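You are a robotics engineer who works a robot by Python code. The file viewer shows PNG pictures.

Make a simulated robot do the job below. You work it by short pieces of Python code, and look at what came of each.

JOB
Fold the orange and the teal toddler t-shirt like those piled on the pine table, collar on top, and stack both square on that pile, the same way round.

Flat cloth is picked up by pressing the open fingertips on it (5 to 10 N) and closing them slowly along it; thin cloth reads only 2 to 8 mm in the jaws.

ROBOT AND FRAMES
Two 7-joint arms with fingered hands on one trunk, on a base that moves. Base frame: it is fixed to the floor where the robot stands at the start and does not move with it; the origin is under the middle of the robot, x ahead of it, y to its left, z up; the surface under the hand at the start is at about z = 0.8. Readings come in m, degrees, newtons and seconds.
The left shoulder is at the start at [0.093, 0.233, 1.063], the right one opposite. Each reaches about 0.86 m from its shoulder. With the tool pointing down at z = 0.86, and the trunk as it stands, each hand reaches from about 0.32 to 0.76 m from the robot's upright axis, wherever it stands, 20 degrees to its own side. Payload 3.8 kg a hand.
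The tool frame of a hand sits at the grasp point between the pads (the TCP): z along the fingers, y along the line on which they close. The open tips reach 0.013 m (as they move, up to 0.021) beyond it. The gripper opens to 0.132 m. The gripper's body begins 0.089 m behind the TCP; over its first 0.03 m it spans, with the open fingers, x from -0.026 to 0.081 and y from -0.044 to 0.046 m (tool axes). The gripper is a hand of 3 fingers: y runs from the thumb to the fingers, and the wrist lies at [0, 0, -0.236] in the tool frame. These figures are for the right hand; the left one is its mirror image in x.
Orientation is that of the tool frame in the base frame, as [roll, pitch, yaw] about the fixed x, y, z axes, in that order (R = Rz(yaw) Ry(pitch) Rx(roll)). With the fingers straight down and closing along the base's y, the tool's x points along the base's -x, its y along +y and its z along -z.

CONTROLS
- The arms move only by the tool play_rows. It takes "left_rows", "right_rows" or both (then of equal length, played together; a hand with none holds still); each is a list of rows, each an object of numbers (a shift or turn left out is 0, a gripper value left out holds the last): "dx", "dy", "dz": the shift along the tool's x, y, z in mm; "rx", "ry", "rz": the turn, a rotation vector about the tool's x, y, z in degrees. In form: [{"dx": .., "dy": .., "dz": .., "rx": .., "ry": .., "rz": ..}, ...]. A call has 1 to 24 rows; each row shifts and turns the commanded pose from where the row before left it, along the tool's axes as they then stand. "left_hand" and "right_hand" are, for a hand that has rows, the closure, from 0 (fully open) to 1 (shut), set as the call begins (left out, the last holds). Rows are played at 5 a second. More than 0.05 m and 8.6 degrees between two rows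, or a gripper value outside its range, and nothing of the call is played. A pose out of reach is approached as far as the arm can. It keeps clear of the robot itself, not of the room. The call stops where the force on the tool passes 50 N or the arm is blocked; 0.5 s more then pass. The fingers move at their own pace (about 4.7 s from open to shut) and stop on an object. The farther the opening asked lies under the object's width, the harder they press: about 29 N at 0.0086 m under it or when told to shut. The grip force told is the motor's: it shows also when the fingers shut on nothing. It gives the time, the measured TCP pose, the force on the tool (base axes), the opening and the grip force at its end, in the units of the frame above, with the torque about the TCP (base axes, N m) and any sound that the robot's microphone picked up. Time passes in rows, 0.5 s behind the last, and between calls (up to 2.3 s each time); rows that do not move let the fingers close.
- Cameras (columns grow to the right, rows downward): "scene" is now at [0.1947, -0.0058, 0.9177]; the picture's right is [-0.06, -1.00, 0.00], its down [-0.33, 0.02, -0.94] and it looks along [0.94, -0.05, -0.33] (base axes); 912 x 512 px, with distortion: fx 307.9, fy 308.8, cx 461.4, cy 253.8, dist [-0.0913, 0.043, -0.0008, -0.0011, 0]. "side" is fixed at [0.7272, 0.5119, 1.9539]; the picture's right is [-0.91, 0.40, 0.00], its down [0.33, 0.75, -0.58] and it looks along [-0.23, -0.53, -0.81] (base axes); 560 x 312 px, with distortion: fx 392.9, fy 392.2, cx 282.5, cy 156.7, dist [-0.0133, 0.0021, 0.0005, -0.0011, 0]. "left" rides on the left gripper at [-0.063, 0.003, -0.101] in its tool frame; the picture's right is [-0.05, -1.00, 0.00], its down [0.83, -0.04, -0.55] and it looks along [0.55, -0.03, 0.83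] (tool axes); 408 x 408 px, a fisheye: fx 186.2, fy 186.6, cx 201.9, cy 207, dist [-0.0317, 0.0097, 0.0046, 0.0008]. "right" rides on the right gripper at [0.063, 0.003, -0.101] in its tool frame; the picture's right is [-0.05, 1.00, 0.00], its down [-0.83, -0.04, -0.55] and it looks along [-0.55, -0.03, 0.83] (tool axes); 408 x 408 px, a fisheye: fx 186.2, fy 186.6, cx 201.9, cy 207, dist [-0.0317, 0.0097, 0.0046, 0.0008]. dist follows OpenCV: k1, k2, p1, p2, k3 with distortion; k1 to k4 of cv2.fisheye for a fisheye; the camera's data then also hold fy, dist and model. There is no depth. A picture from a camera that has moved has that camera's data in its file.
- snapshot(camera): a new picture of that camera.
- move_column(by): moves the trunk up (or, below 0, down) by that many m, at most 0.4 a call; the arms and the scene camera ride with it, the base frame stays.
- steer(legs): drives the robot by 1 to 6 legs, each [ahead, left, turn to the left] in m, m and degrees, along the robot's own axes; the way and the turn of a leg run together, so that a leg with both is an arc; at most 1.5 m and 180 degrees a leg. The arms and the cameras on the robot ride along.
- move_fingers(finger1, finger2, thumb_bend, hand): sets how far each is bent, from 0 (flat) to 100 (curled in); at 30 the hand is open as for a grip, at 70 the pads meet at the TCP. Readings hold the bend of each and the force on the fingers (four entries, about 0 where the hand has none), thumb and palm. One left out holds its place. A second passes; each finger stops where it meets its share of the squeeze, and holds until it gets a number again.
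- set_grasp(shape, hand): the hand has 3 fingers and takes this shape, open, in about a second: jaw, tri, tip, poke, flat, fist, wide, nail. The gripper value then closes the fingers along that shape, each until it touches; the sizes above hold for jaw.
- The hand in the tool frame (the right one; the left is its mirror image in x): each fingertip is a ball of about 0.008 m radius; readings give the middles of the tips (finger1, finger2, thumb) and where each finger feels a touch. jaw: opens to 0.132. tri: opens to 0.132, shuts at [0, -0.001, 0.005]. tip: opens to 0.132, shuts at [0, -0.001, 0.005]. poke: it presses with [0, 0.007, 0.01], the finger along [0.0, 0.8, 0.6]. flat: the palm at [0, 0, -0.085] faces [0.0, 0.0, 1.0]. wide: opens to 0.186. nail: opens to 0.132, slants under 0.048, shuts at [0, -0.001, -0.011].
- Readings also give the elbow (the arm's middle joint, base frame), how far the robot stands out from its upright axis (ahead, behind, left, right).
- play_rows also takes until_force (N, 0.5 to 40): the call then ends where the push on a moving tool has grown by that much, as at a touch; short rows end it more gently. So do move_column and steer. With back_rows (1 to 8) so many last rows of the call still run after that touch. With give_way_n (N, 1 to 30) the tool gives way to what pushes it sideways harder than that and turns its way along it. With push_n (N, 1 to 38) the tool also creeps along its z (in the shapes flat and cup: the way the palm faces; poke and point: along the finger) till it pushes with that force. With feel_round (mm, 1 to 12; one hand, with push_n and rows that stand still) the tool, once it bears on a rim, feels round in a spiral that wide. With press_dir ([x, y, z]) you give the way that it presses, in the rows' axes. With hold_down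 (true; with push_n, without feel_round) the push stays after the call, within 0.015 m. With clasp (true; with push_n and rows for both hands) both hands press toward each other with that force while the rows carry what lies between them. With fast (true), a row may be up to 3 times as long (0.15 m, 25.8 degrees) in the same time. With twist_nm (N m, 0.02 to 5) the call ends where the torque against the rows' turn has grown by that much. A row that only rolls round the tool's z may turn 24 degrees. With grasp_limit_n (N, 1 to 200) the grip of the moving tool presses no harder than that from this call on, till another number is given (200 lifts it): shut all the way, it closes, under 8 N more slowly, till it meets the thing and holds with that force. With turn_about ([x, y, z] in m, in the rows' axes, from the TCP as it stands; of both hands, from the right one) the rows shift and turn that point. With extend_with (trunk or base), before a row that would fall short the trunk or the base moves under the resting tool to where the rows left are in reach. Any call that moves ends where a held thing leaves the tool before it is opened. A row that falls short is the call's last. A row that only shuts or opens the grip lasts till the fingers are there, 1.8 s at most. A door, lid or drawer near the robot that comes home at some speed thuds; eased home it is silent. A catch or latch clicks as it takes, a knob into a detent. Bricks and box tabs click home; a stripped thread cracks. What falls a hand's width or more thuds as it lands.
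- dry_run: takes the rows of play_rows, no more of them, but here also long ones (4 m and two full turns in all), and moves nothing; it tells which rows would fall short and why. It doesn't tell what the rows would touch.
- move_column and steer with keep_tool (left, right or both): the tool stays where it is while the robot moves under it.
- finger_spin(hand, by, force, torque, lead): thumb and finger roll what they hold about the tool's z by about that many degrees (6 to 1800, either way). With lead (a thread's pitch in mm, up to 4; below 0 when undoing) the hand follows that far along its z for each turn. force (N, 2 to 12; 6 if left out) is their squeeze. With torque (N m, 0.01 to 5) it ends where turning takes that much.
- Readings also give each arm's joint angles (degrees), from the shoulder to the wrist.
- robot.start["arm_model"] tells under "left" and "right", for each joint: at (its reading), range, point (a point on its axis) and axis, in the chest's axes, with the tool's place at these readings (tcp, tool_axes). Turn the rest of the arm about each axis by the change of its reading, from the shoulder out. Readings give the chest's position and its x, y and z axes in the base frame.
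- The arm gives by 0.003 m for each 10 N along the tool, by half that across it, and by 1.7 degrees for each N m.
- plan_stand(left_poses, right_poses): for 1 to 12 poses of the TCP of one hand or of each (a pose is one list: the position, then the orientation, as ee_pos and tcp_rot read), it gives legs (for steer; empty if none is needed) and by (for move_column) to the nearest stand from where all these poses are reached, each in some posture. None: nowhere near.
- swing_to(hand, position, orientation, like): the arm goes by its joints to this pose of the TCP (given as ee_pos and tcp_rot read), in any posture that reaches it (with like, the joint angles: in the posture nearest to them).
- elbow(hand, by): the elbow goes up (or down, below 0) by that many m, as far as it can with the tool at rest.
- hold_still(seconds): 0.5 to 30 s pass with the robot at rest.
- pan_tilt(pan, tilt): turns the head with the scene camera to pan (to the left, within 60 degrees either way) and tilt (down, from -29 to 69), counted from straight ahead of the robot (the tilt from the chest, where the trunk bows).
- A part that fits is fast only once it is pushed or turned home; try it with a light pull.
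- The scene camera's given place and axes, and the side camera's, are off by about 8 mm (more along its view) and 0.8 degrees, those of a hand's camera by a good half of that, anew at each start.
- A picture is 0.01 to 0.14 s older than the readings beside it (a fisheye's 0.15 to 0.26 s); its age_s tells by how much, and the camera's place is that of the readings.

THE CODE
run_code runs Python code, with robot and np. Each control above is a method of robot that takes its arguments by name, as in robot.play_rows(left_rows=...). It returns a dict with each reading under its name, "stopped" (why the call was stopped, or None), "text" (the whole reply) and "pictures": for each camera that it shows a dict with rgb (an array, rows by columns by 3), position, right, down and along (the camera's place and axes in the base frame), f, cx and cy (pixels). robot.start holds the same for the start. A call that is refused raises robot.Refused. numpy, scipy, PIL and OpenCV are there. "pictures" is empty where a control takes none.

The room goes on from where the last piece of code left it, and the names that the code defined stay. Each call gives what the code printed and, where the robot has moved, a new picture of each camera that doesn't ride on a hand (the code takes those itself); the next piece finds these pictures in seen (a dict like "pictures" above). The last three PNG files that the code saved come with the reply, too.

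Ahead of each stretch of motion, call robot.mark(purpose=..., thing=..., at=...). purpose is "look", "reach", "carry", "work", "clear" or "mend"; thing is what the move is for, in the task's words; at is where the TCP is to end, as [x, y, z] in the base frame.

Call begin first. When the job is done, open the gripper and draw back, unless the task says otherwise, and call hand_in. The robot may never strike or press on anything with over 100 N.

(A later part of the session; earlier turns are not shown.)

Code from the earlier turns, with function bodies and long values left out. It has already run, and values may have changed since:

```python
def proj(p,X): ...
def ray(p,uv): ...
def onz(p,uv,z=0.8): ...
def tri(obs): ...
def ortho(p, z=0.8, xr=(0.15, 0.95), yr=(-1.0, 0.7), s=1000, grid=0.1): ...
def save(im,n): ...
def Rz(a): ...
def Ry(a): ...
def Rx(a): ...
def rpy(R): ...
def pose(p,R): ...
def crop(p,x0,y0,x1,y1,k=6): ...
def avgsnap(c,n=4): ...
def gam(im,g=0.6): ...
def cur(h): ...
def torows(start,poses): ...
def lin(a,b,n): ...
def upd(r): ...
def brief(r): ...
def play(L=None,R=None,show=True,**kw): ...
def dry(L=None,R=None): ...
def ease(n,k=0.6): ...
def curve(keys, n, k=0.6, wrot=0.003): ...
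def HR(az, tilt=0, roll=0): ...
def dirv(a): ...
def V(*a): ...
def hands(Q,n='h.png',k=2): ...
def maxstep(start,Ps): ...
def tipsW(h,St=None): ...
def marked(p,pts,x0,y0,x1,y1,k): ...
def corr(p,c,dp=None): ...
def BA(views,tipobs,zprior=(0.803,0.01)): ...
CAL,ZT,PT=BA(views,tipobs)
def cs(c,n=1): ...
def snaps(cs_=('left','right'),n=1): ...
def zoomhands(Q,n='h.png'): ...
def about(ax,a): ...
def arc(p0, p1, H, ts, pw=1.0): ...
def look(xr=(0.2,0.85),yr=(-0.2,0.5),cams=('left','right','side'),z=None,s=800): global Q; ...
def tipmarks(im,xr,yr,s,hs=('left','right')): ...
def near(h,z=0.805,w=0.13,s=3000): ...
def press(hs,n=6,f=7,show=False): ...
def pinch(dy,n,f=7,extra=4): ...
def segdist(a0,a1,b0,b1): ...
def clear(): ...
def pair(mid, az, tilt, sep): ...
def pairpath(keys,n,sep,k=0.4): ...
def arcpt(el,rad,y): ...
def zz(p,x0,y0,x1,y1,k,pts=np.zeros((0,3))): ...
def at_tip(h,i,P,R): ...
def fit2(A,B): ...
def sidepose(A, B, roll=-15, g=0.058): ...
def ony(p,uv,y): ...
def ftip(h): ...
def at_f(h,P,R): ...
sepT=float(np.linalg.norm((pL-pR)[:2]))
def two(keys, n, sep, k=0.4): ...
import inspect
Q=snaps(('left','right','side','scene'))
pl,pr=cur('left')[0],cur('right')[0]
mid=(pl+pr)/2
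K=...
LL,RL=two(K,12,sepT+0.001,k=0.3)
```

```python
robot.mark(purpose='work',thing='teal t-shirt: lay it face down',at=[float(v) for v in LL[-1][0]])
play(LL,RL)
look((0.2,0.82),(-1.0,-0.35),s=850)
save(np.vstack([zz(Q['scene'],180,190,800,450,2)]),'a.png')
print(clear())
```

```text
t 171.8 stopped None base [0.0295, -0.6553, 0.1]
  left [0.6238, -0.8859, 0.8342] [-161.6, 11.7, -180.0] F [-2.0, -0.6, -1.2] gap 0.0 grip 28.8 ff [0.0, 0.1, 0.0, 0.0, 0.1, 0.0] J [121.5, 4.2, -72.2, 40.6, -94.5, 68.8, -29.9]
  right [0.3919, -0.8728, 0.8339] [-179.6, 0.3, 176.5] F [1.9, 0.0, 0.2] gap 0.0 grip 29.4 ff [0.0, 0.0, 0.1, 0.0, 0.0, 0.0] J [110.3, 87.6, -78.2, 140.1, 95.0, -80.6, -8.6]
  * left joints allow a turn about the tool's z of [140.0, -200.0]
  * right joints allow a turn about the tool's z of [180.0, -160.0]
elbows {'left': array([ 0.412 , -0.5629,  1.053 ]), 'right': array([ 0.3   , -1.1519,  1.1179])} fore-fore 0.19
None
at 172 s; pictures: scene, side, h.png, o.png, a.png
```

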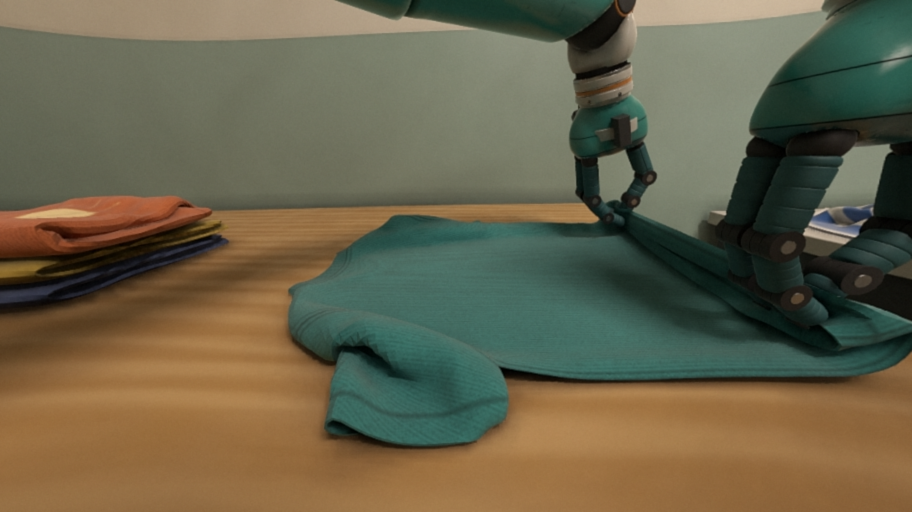

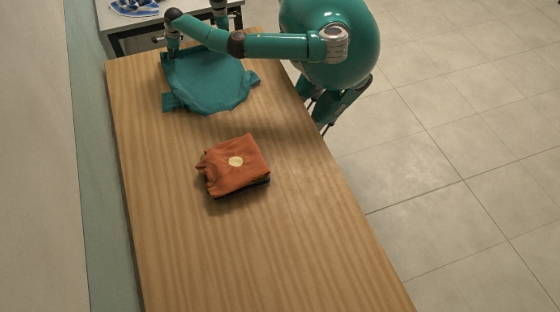

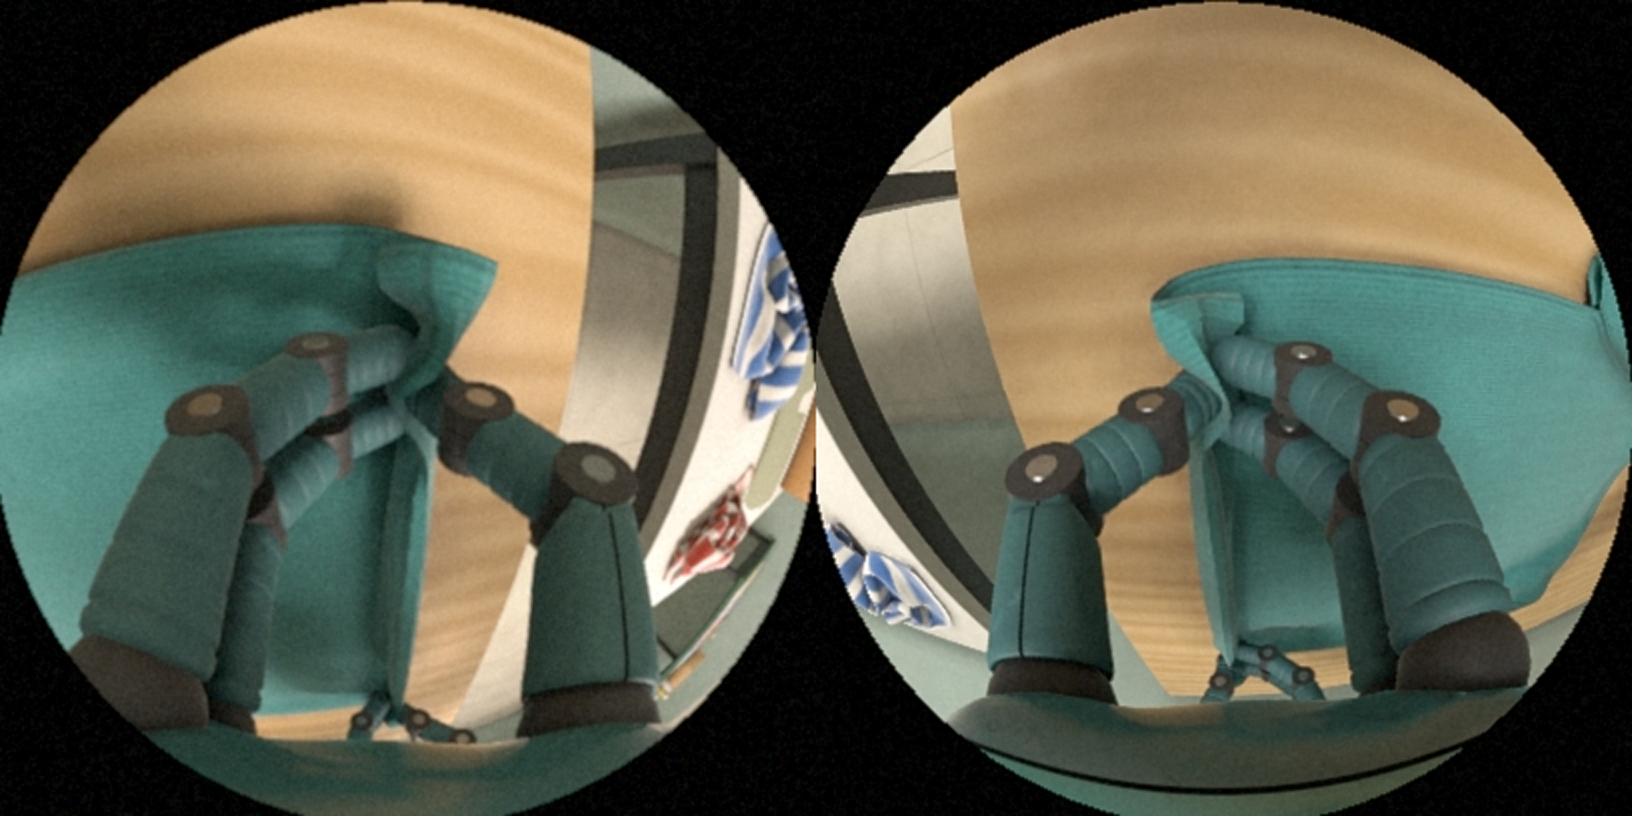

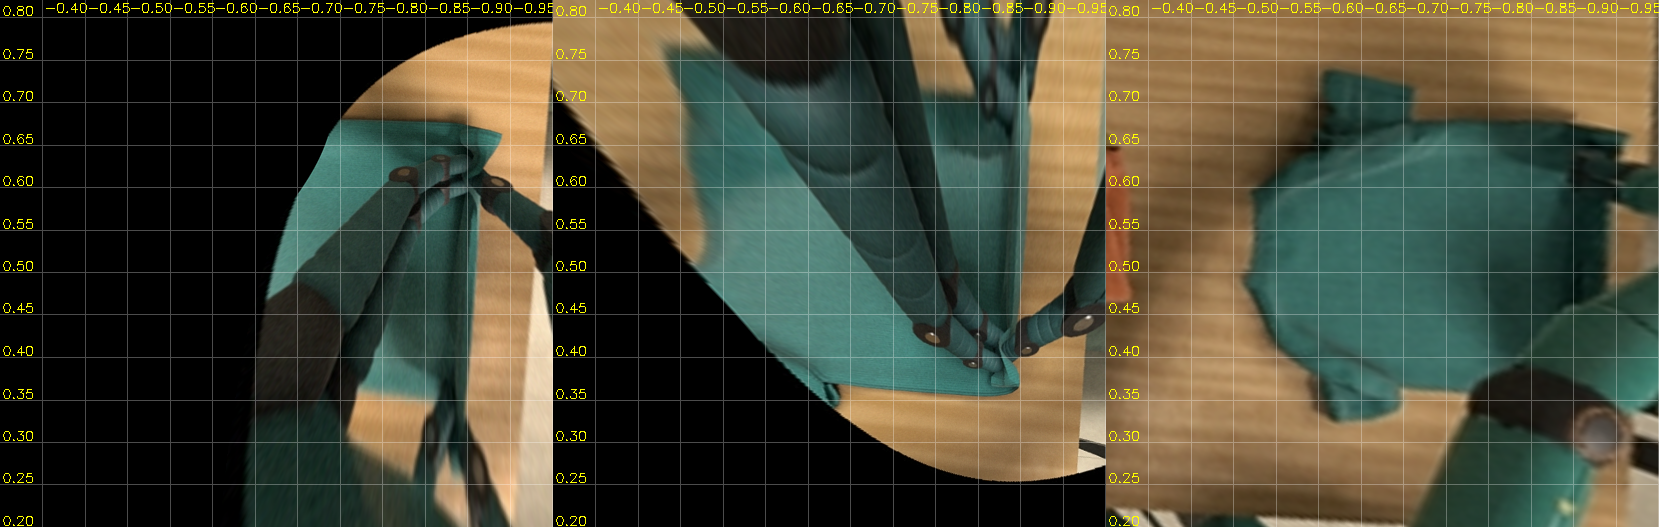

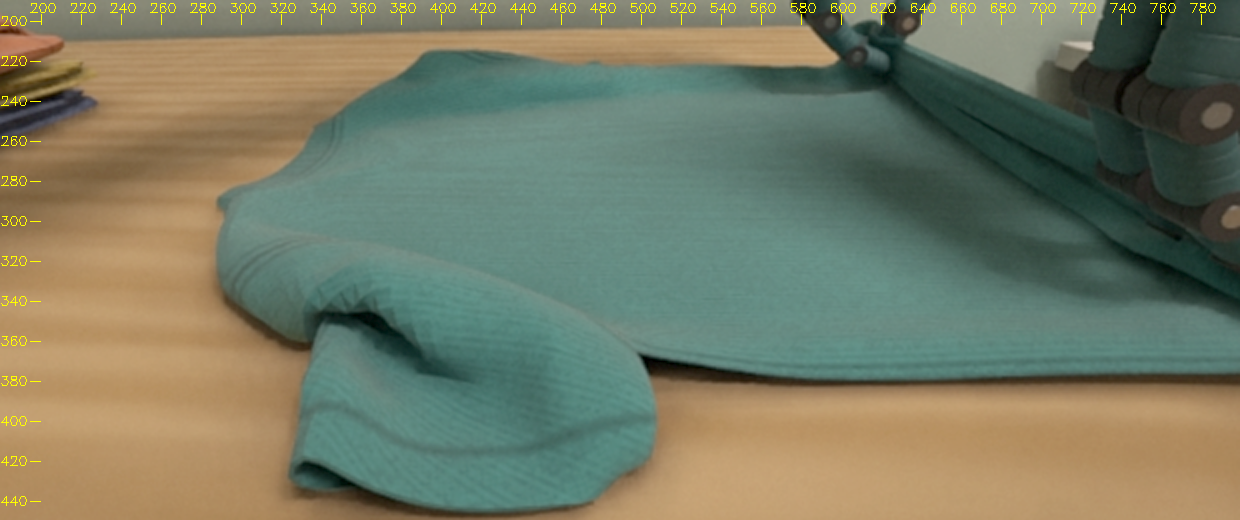

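```python
pl,pr=cur('left')[0],cur('right')[0]
u=dirv(-93.5)
# release: fingers (inner) go +y, thumb stays
L1=lin(cur('left'),(pl-u*0.010+V(0,0,-0.002),HR(-93.5,-16,12)),4); R1=lin(cur('right'),(pr-u*0.010+V(0,0,-0.006),HR(-93.5,0,0)),4)
L1+= [L1[-1]]*3; R1+=[R1[-1]]*3
L2=curve([L1[-1],(pl+u*0.02+V(0,0,-0.002),HR(-93.5,-18,15)),(pl+u*0.052+V(0,0,0.0),HR(-93.5,-21,19)),(pl+u*0.062+V(-0.01,0,0.03),HR(-93.5,-24,19)),(pl+u*0.03+V(-0.03,0,0.085),HR(-93.5,-20,14))],11,0.3)
R2=curve([R1[-1],(pr+u*0.02+V(0,0,-0.008),HR(-93.5,0,0)),(pr+u*0.052+V(0,0,-0.008),HR(-93.5,-3,0)),(pr+u*0.062+V(0,0,0.025),HR(-93.5,-6,0)),(pr+u*0.05+V(0,0,0.085),HR(-93.5,-3,0))],11,0.3)
print(maxstep(cur('left'),L1+L2),maxstep(cur('right'),R1+R2))
dry(L1+L2,R1+R2)
zoomhands(Q)
```

```text
(np.float64(20.480263857108113), np.float64(2.399911078116728)) (np.float64(19.224308703208163), np.float64(1.4660872736134567))
every row is in reach
at 172 s; pictures: scene, side, h.png
```

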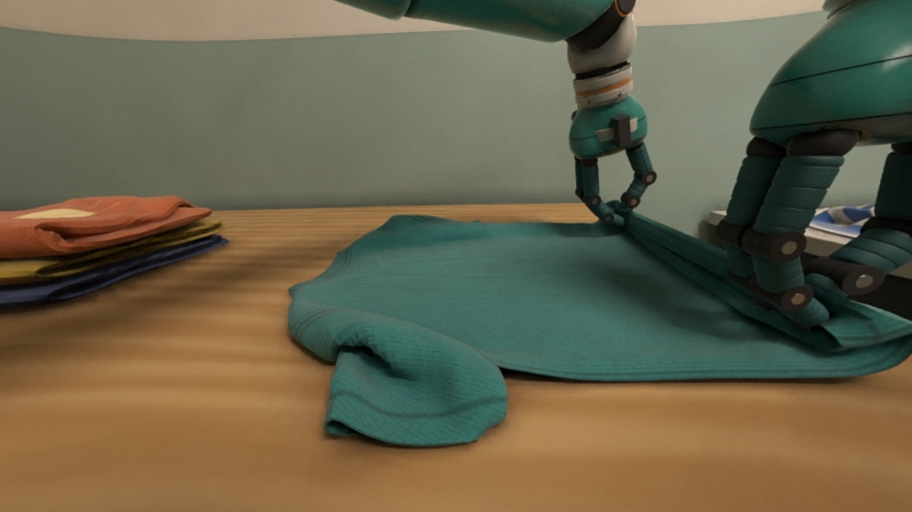

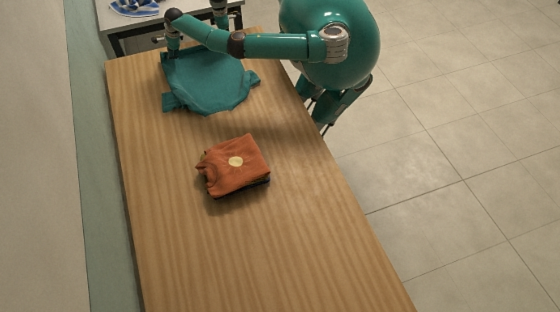

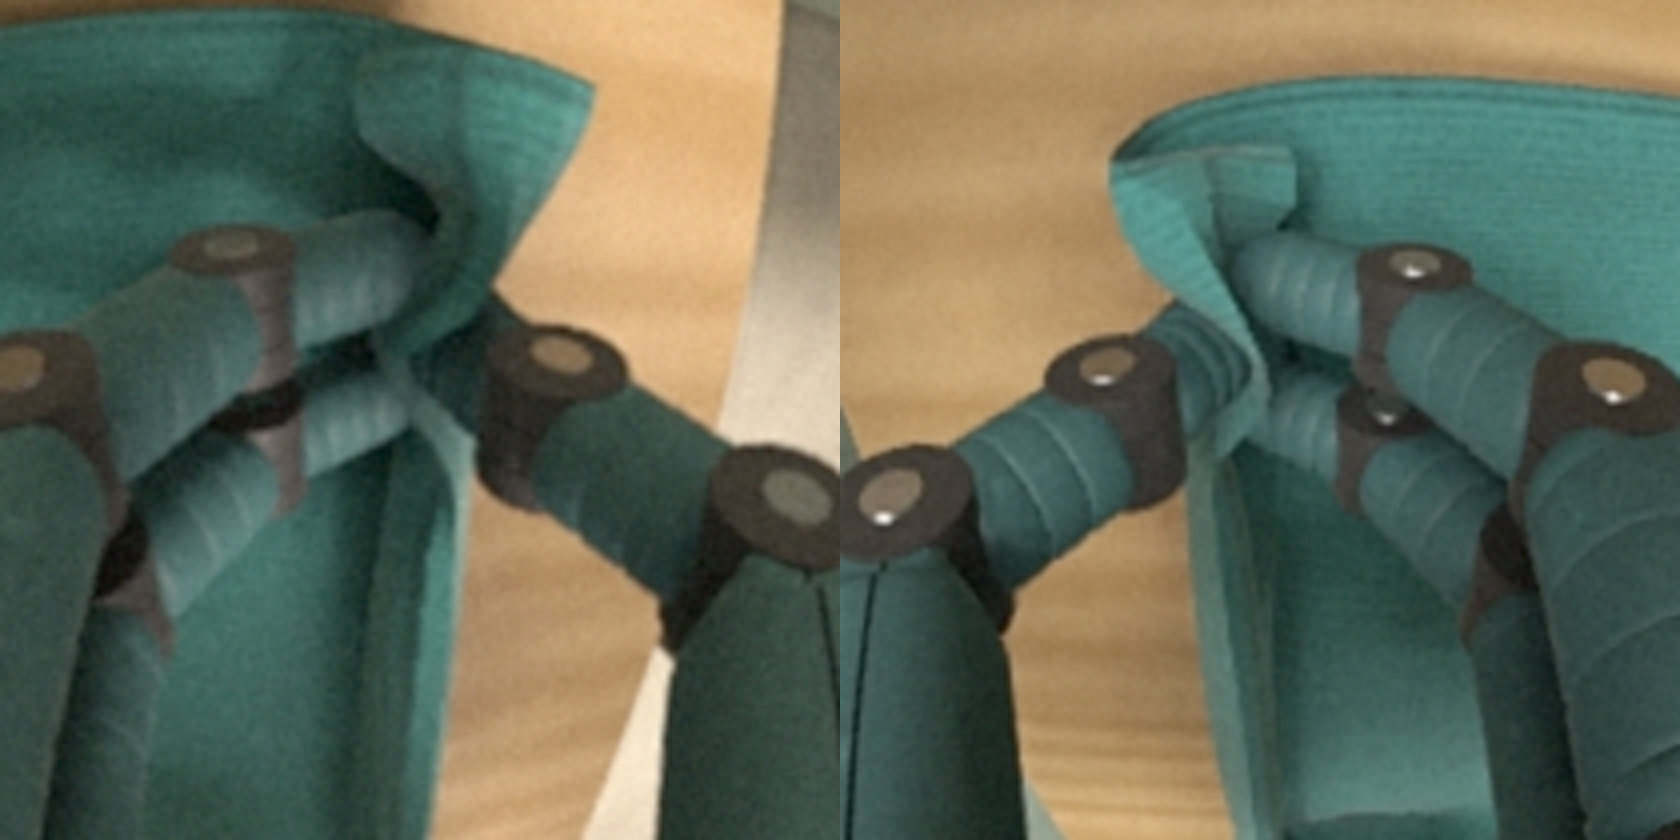

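```python
robot.mark(purpose='clear',thing='teal t-shirt: let go of the hem',at=[float(v) for v in L1[-1][0]])
play(L1,R1,left_hand=0.70,right_hand=0.70)
Q=snaps(('left','right','side','scene')); zoomhands(Q)
save(np.vstack([zz(Q['scene'],560,180,912,400,4)]),'a.png')
```

```text
t 173.8 stopped None base [0.0295, -0.6553, 0.1]
  left [0.6246, -0.8759, 0.832] [-163.7, 11.5, -180.0] F [-0.6, -0.8, -1.2] gap 0.0397 grip 0.1 ff [0.0, 0.1, 0.1, 0.1, 0.0, 0.0] J [121.7, 4.6, -73.0, 40.9, -94.6, 70.5, -29.5]
  right [0.3917, -0.8619, 0.8281] [180.0, -0.1, 176.5] F [0.0, -0.3, 0.2] gap 0.0403 grip 0.0 ff [0.0, 0.1, 0.1, 0.0, 0.0, 0.0] J [111.5, 85.4, -80.4, 139.7, 94.5, -79.4, -7.0]
  * left_mean force [-0.44, -0.71, -1.22]
  * right_mean force [0.02, -0.16, 0.12]
  * left joints allow a turn about the tool's z of [140.0, -200.0]
  * right joints allow a turn about the tool's z of [180.0, -160.0]
at 174 s; pictures: scene, side, h.png, a.png
```

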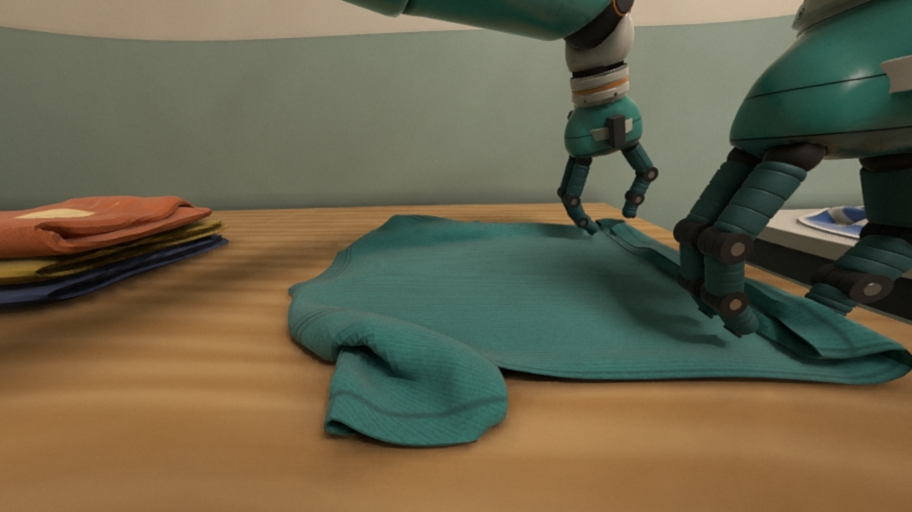

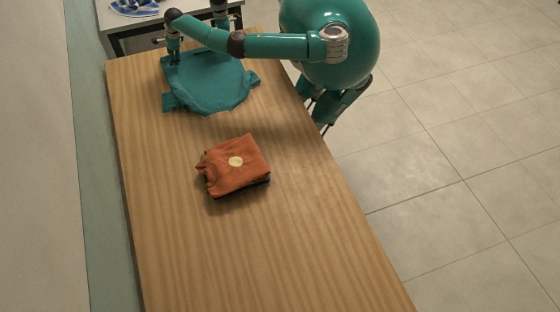

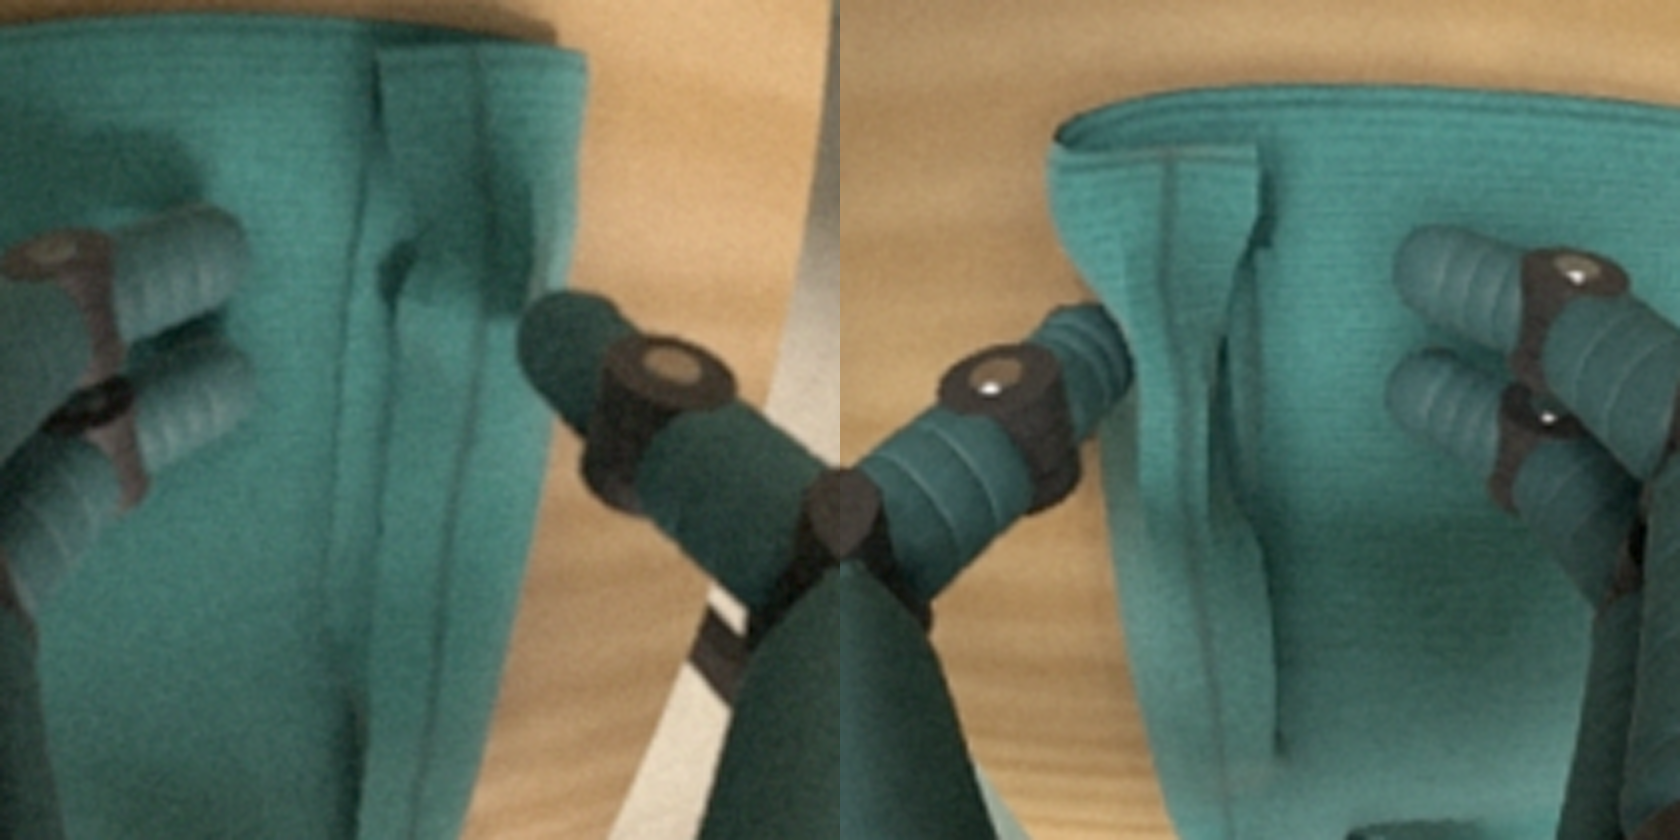

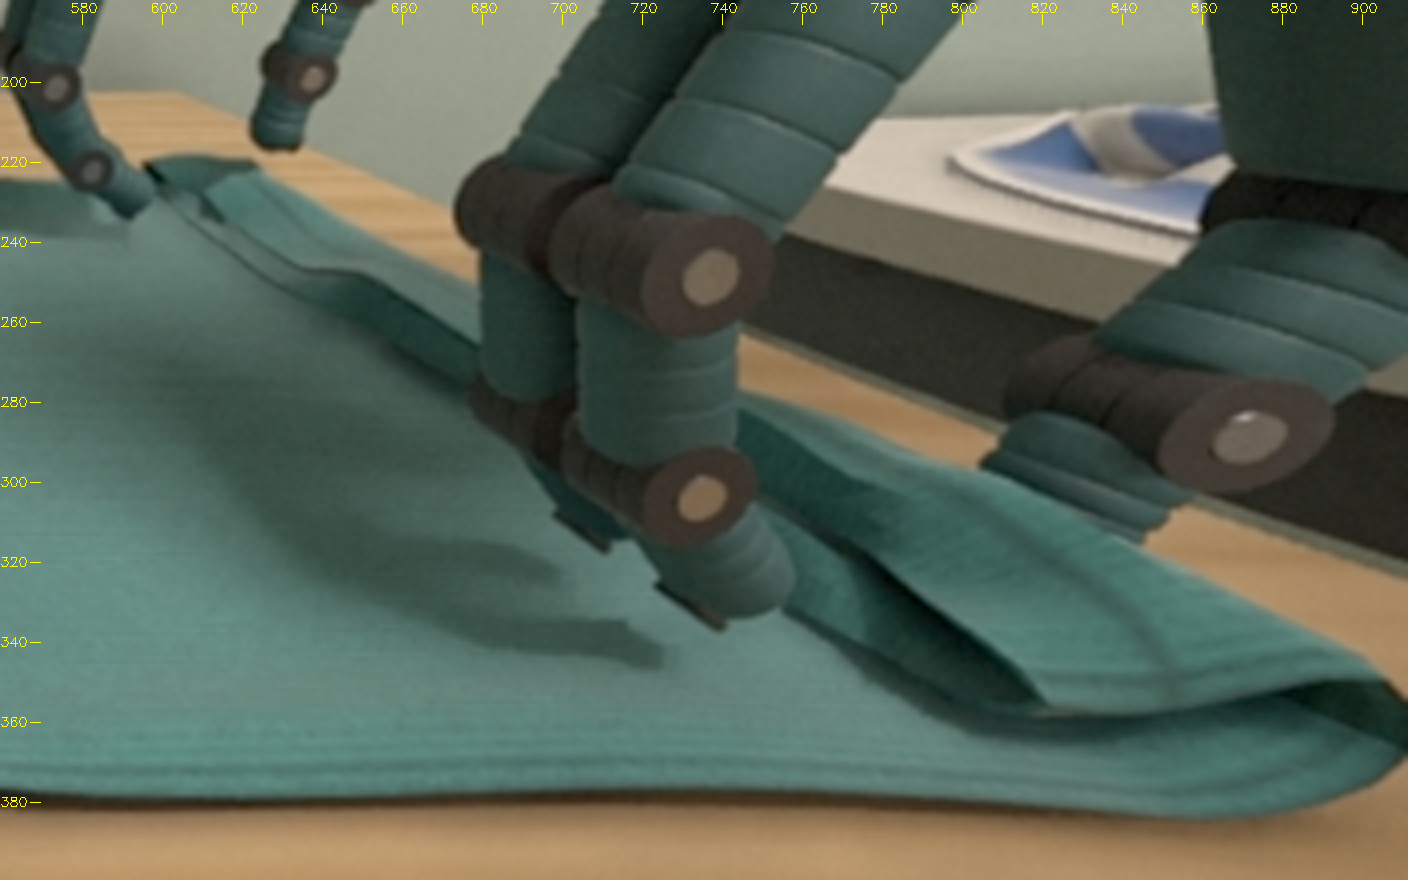

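```python
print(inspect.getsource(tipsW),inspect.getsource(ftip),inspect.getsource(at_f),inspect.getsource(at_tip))
print(tipsW('left'),tipsW('right'))
save(np.hstack([near('left',z=0.812),near('right',z=0.812)]),'o.png')
```

```text
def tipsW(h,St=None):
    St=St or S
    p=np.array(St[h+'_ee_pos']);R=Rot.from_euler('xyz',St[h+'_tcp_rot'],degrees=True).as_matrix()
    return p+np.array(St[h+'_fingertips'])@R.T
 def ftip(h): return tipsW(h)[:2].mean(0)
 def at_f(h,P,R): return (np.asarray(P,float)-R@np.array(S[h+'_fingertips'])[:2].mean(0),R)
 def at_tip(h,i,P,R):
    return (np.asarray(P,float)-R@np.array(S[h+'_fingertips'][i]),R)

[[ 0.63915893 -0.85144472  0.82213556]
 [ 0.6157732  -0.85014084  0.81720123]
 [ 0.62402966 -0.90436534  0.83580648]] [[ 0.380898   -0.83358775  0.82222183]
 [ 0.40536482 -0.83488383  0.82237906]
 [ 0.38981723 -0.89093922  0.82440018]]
at 174 s; pictures: o.png
```

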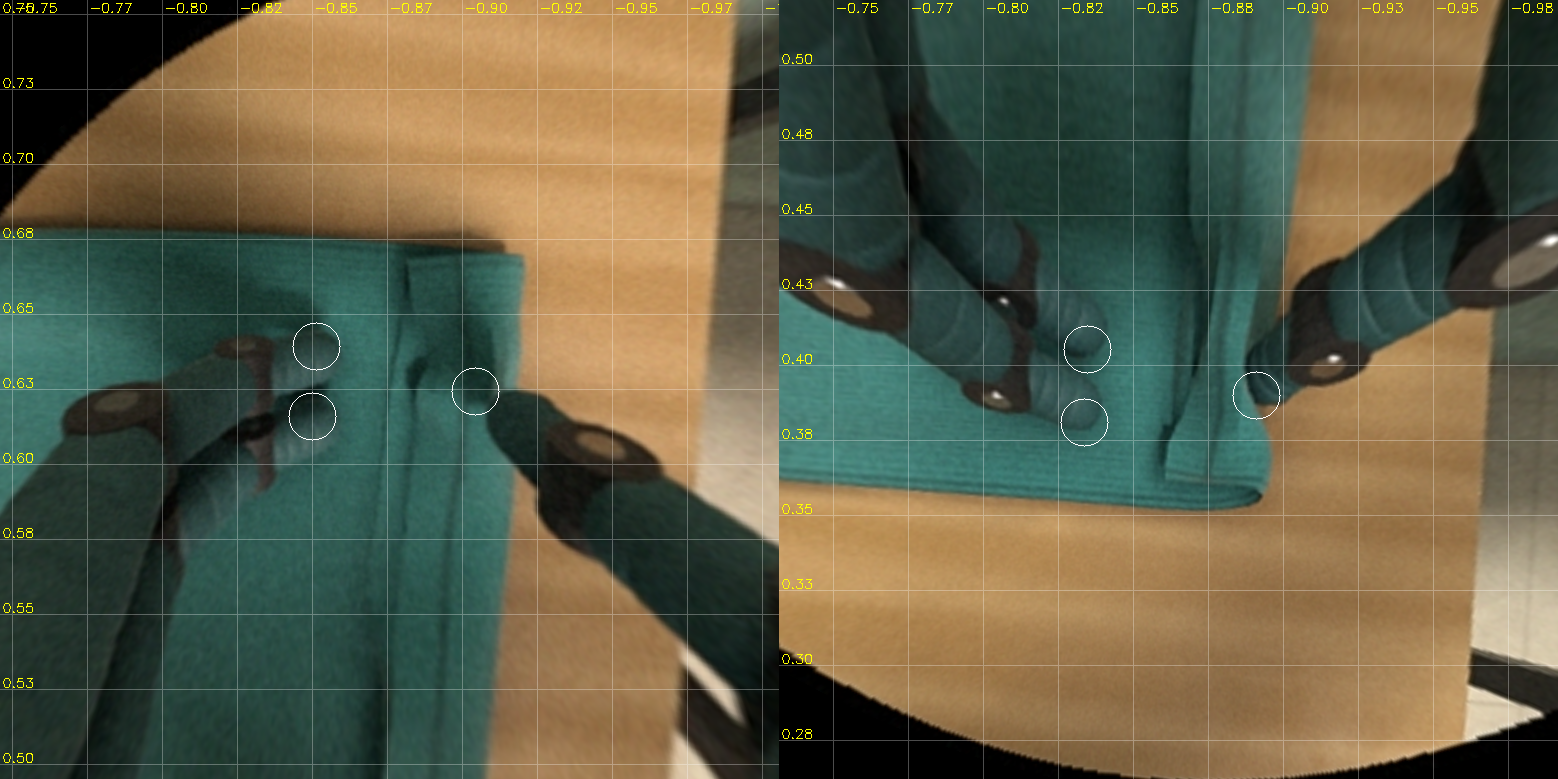

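```python
fl=tipsW('left')[1]; fr=ftip('right')
def kl(s,z,tilt,roll,dx=0): return at_tip('left',1,V(fl[0]+dx,fl[1],z)+u*s,HR(-93.5,tilt,roll))
def kr(s,z,tilt,dx=0): return at_f('right',V(fr[0]+dx,fr[1],z)+u*s,HR(-93.5,tilt,0))
L2=curve([cur('left'),kl(0.02,0.8148,-17,12),kl(0.055,0.8175,-20,15),kl(0.085,0.821,-23,19),kl(0.110,0.823,-26,21),kl(0.118,0.85,-28,21),kl(0.07,0.905,-22,14,-0.02)],16,0.3)
R2=curve([cur('right'),kr(0.02,0.817,-4),kr(0.055,0.819,-8),kr(0.085,0.822,-10),kr(0.110,0.824,-10),kr(0.118,0.85,-10),kr(0.07,0.905,-4)],16,0.3)
print(maxstep(cur('left'),L2),maxstep(cur('right'),R2))
dry(L2,R2)
```

```text
(np.float64(18.256339176063953), np.float64(2.3396183555369654)) (np.float64(18.285977754581058), np.float64(1.942389030557296))
left hand would fall short: row 11 (row 11: the arm is stretched; short by 0.006 m and 1.0 degrees; another posture of the arm reaches the last pose; with extend_with the robot looks for a place from which the rows are in reach)
at 174 s; pictures: scene, side
```

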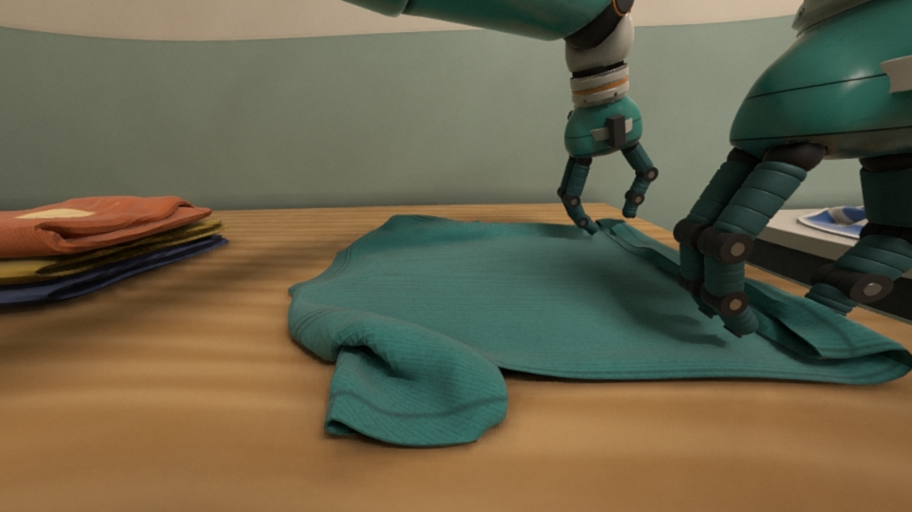

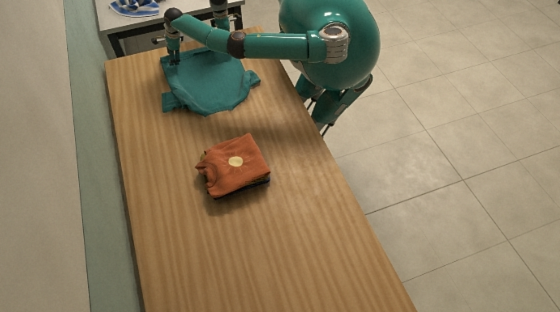

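```python
L2=curve([cur('left'),kl(0.018,0.8148,-16,12),kl(0.035,0.8155,-16,12),kl(0.05,0.8185,-17,12)],5,0.3)
R2=curve([cur('right'),kr(0.018,0.817,-3),kr(0.035,0.8175,-5),kr(0.05,0.8205,-7)],5,0.3)
robot.mark(purpose='work',thing='teal t-shirt: brush the turned-back hem out flat',at=[float(v) for v in L2[-1][0]+V(-0.004,-0.062,0)])
play(L2,R2)
Q=snaps(('left','right','side','scene')); zoomhands(Q)
save(np.vstack([zz(Q['scene'],560,180,912,400,4)]),'a.png')
```

```text
t 175.1 stopped None base [0.0295, -0.6553, 0.1]
  left [0.6222, -0.9105, 0.8303] [-163.1, 11.1, -180.0] F [-0.1, -0.9, -1.0] gap 0.0397 grip 0.2 ff [0.0, 0.0, 0.0, 0.0, 0.0, 0.1] J [126.3, -11.8, -67.6, 10.4, -92.9, 69.7, -44.1]
  right [0.3889, -0.9034, 0.8266] [-174.3, -0.1, 176.4] F [0.0, 0.2, 0.1] gap 0.0403 grip 0.0 ff [0.0, 0.0, 0.0, 0.0, 0.0, 0.0] J [110.7, 89.2, -81.4, 140.2, 93.0, -83.8, -10.2]
  * left hand out of reach, approached as far as the arm can row 4 (row 4: the arm is stretched; short by 0.007 m and 0.0 degrees)
  * left joints allow a turn about the tool's z of [130.0, -220.0]
  * right joints allow a turn about the tool's z of [180.0, -160.0]
at 175 s; pictures: scene, side, h.png, a.png
```

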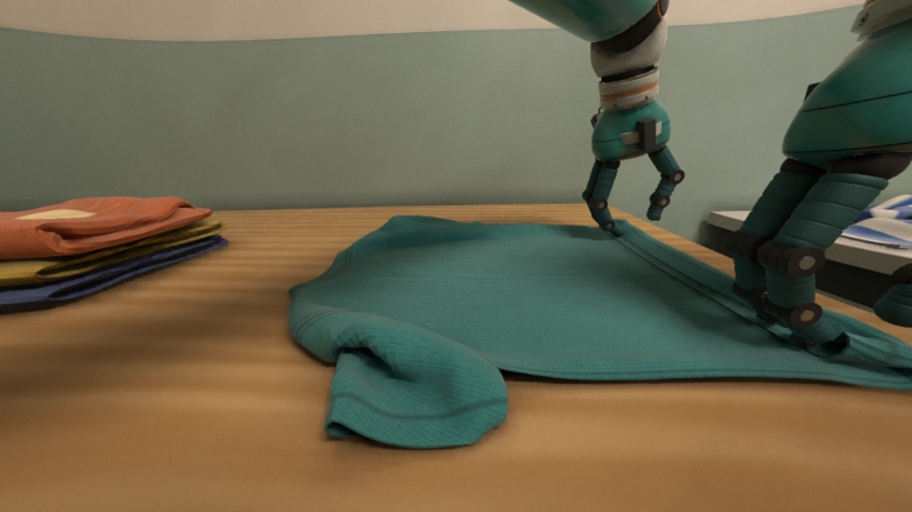

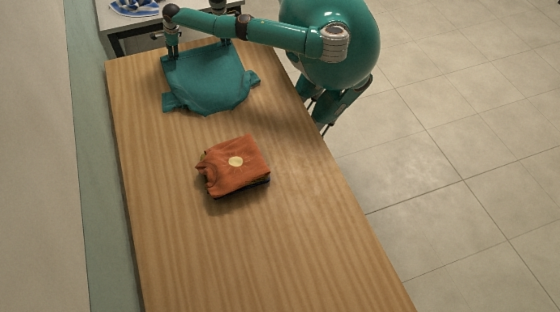

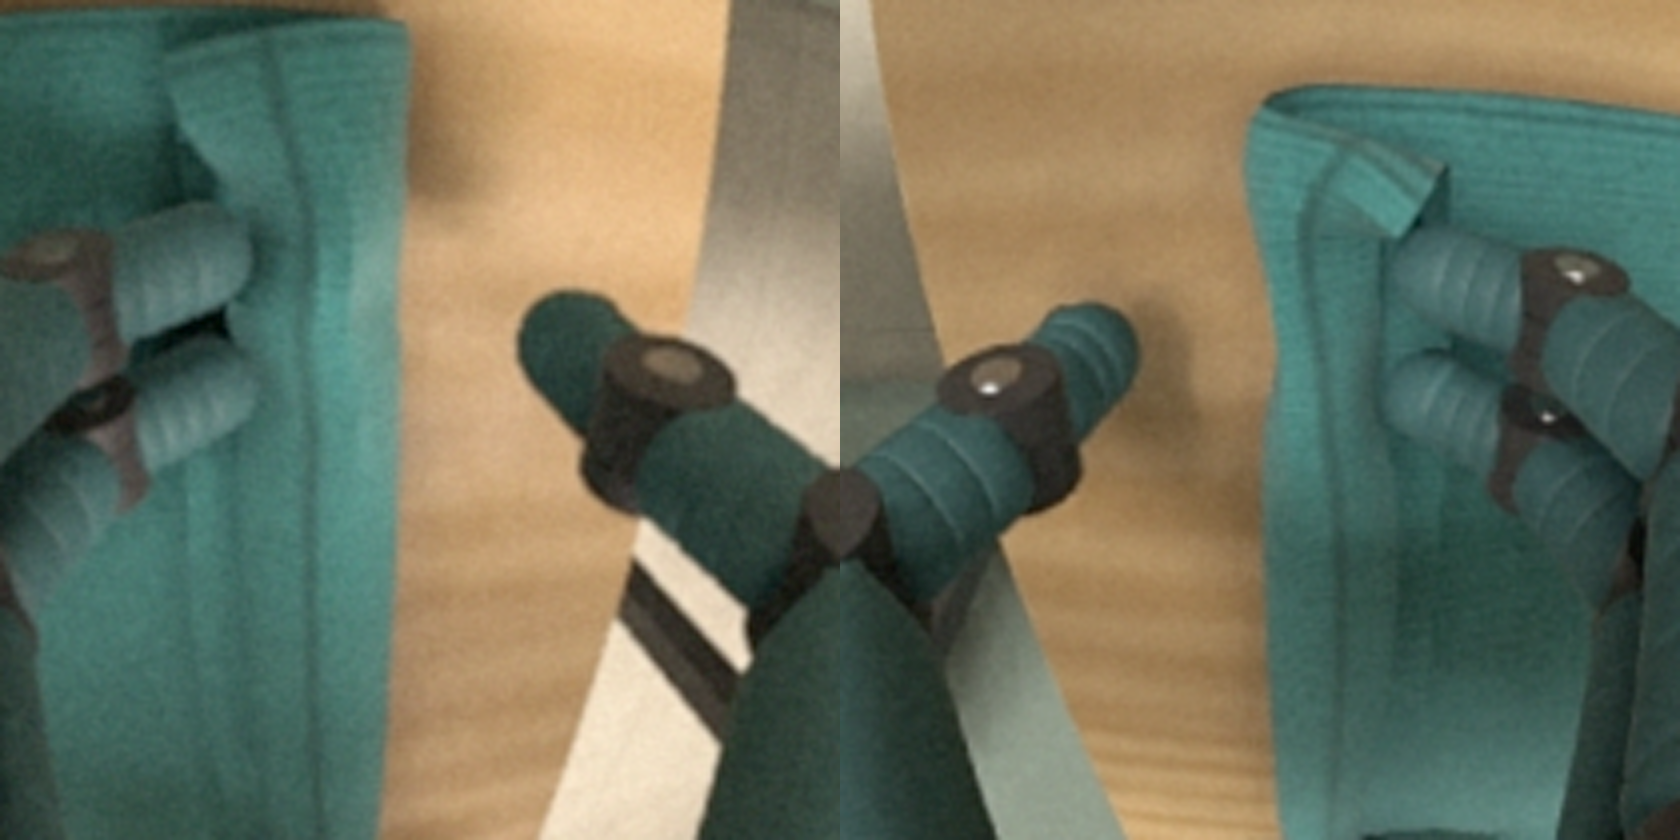

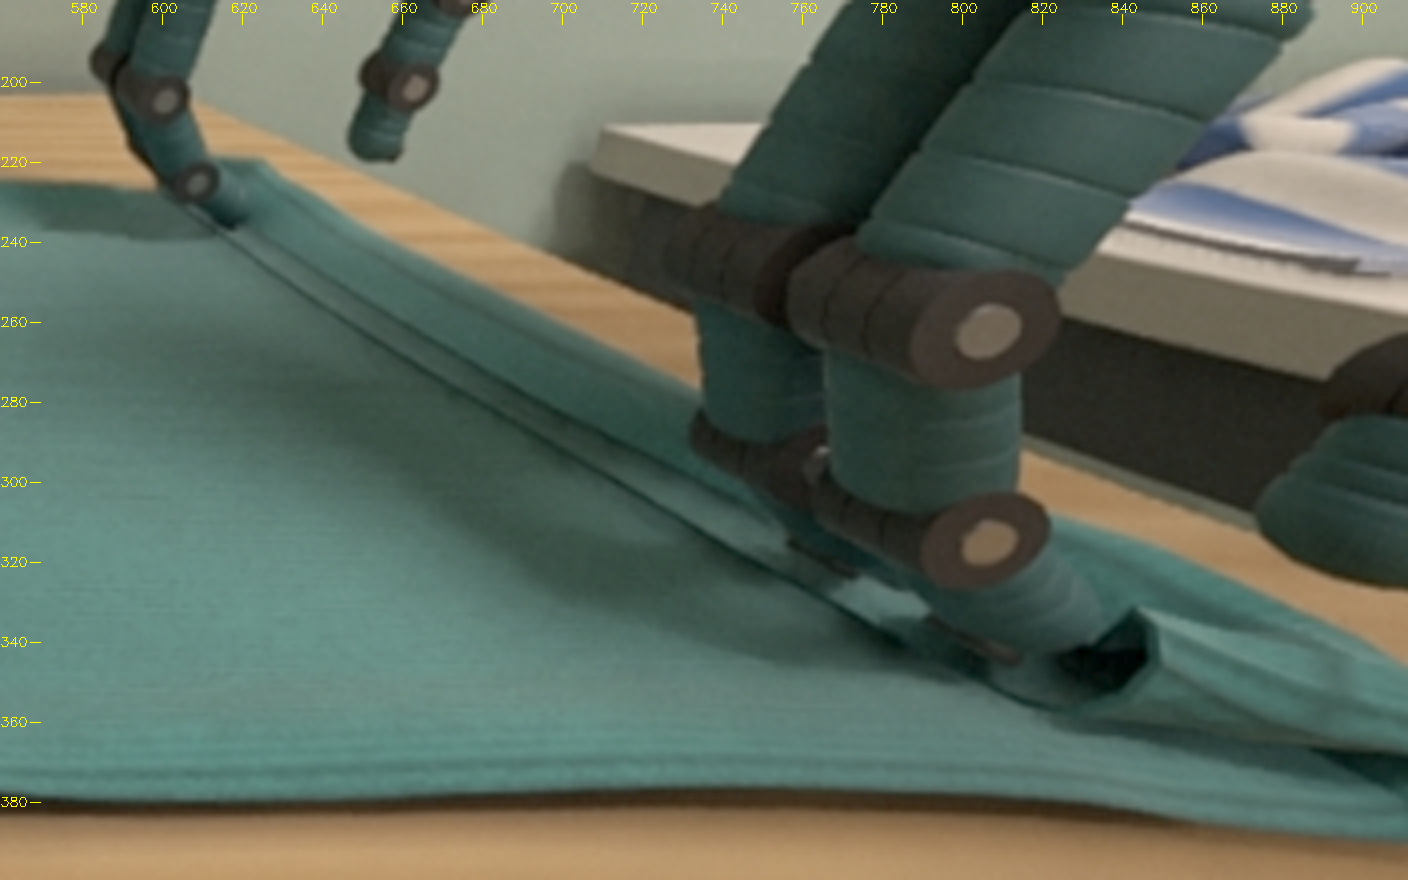

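```python
r=upd(robot.steer(legs=[[-0.004,-0.068,0]])); brief(r)
Q=snaps(('left','right','side','scene')); zoomhands(Q)
save(np.vstack([zz(Q['scene'],560,180,912,400,4)]),'a.png')
```

```text
t 178.7 stopped stopped in leg 1: the robot was blocked (the scanner: something stands in the base's way); the commanded pose is now the measured one base [0.0291, -0.6768, 0.5]
  left [0.6204, -0.9372, 0.8303] [-163.1, 11.2, -179.9] F [0.0, -0.9, -0.8] gap 0.0397 grip 0.0 ff [0.0, 0.0, 0.0, 0.0, 0.1, 0.0] J [126.3, -11.8, -67.7, 10.4, -92.9, 69.6, -44.0]
  right [0.3873, -0.9294, 0.8269] [-174.3, -0.1, 176.4] F [0.1, -0.1, 0.0] gap 0.0403 grip 0.0 ff [0.0, 0.0, 0.1, 0.1, 0.0, 0.0] J [110.7, 89.1, -81.4, 140.2, 93.0, -83.8, -10.1]
  * stops so far 1
  * stopped in leg 1 the robot was blocked (the scanner: something stands in the base's way); the commanded pose is now the measured one
at 179 s; pictures: scene, side, h.png, a.png
```

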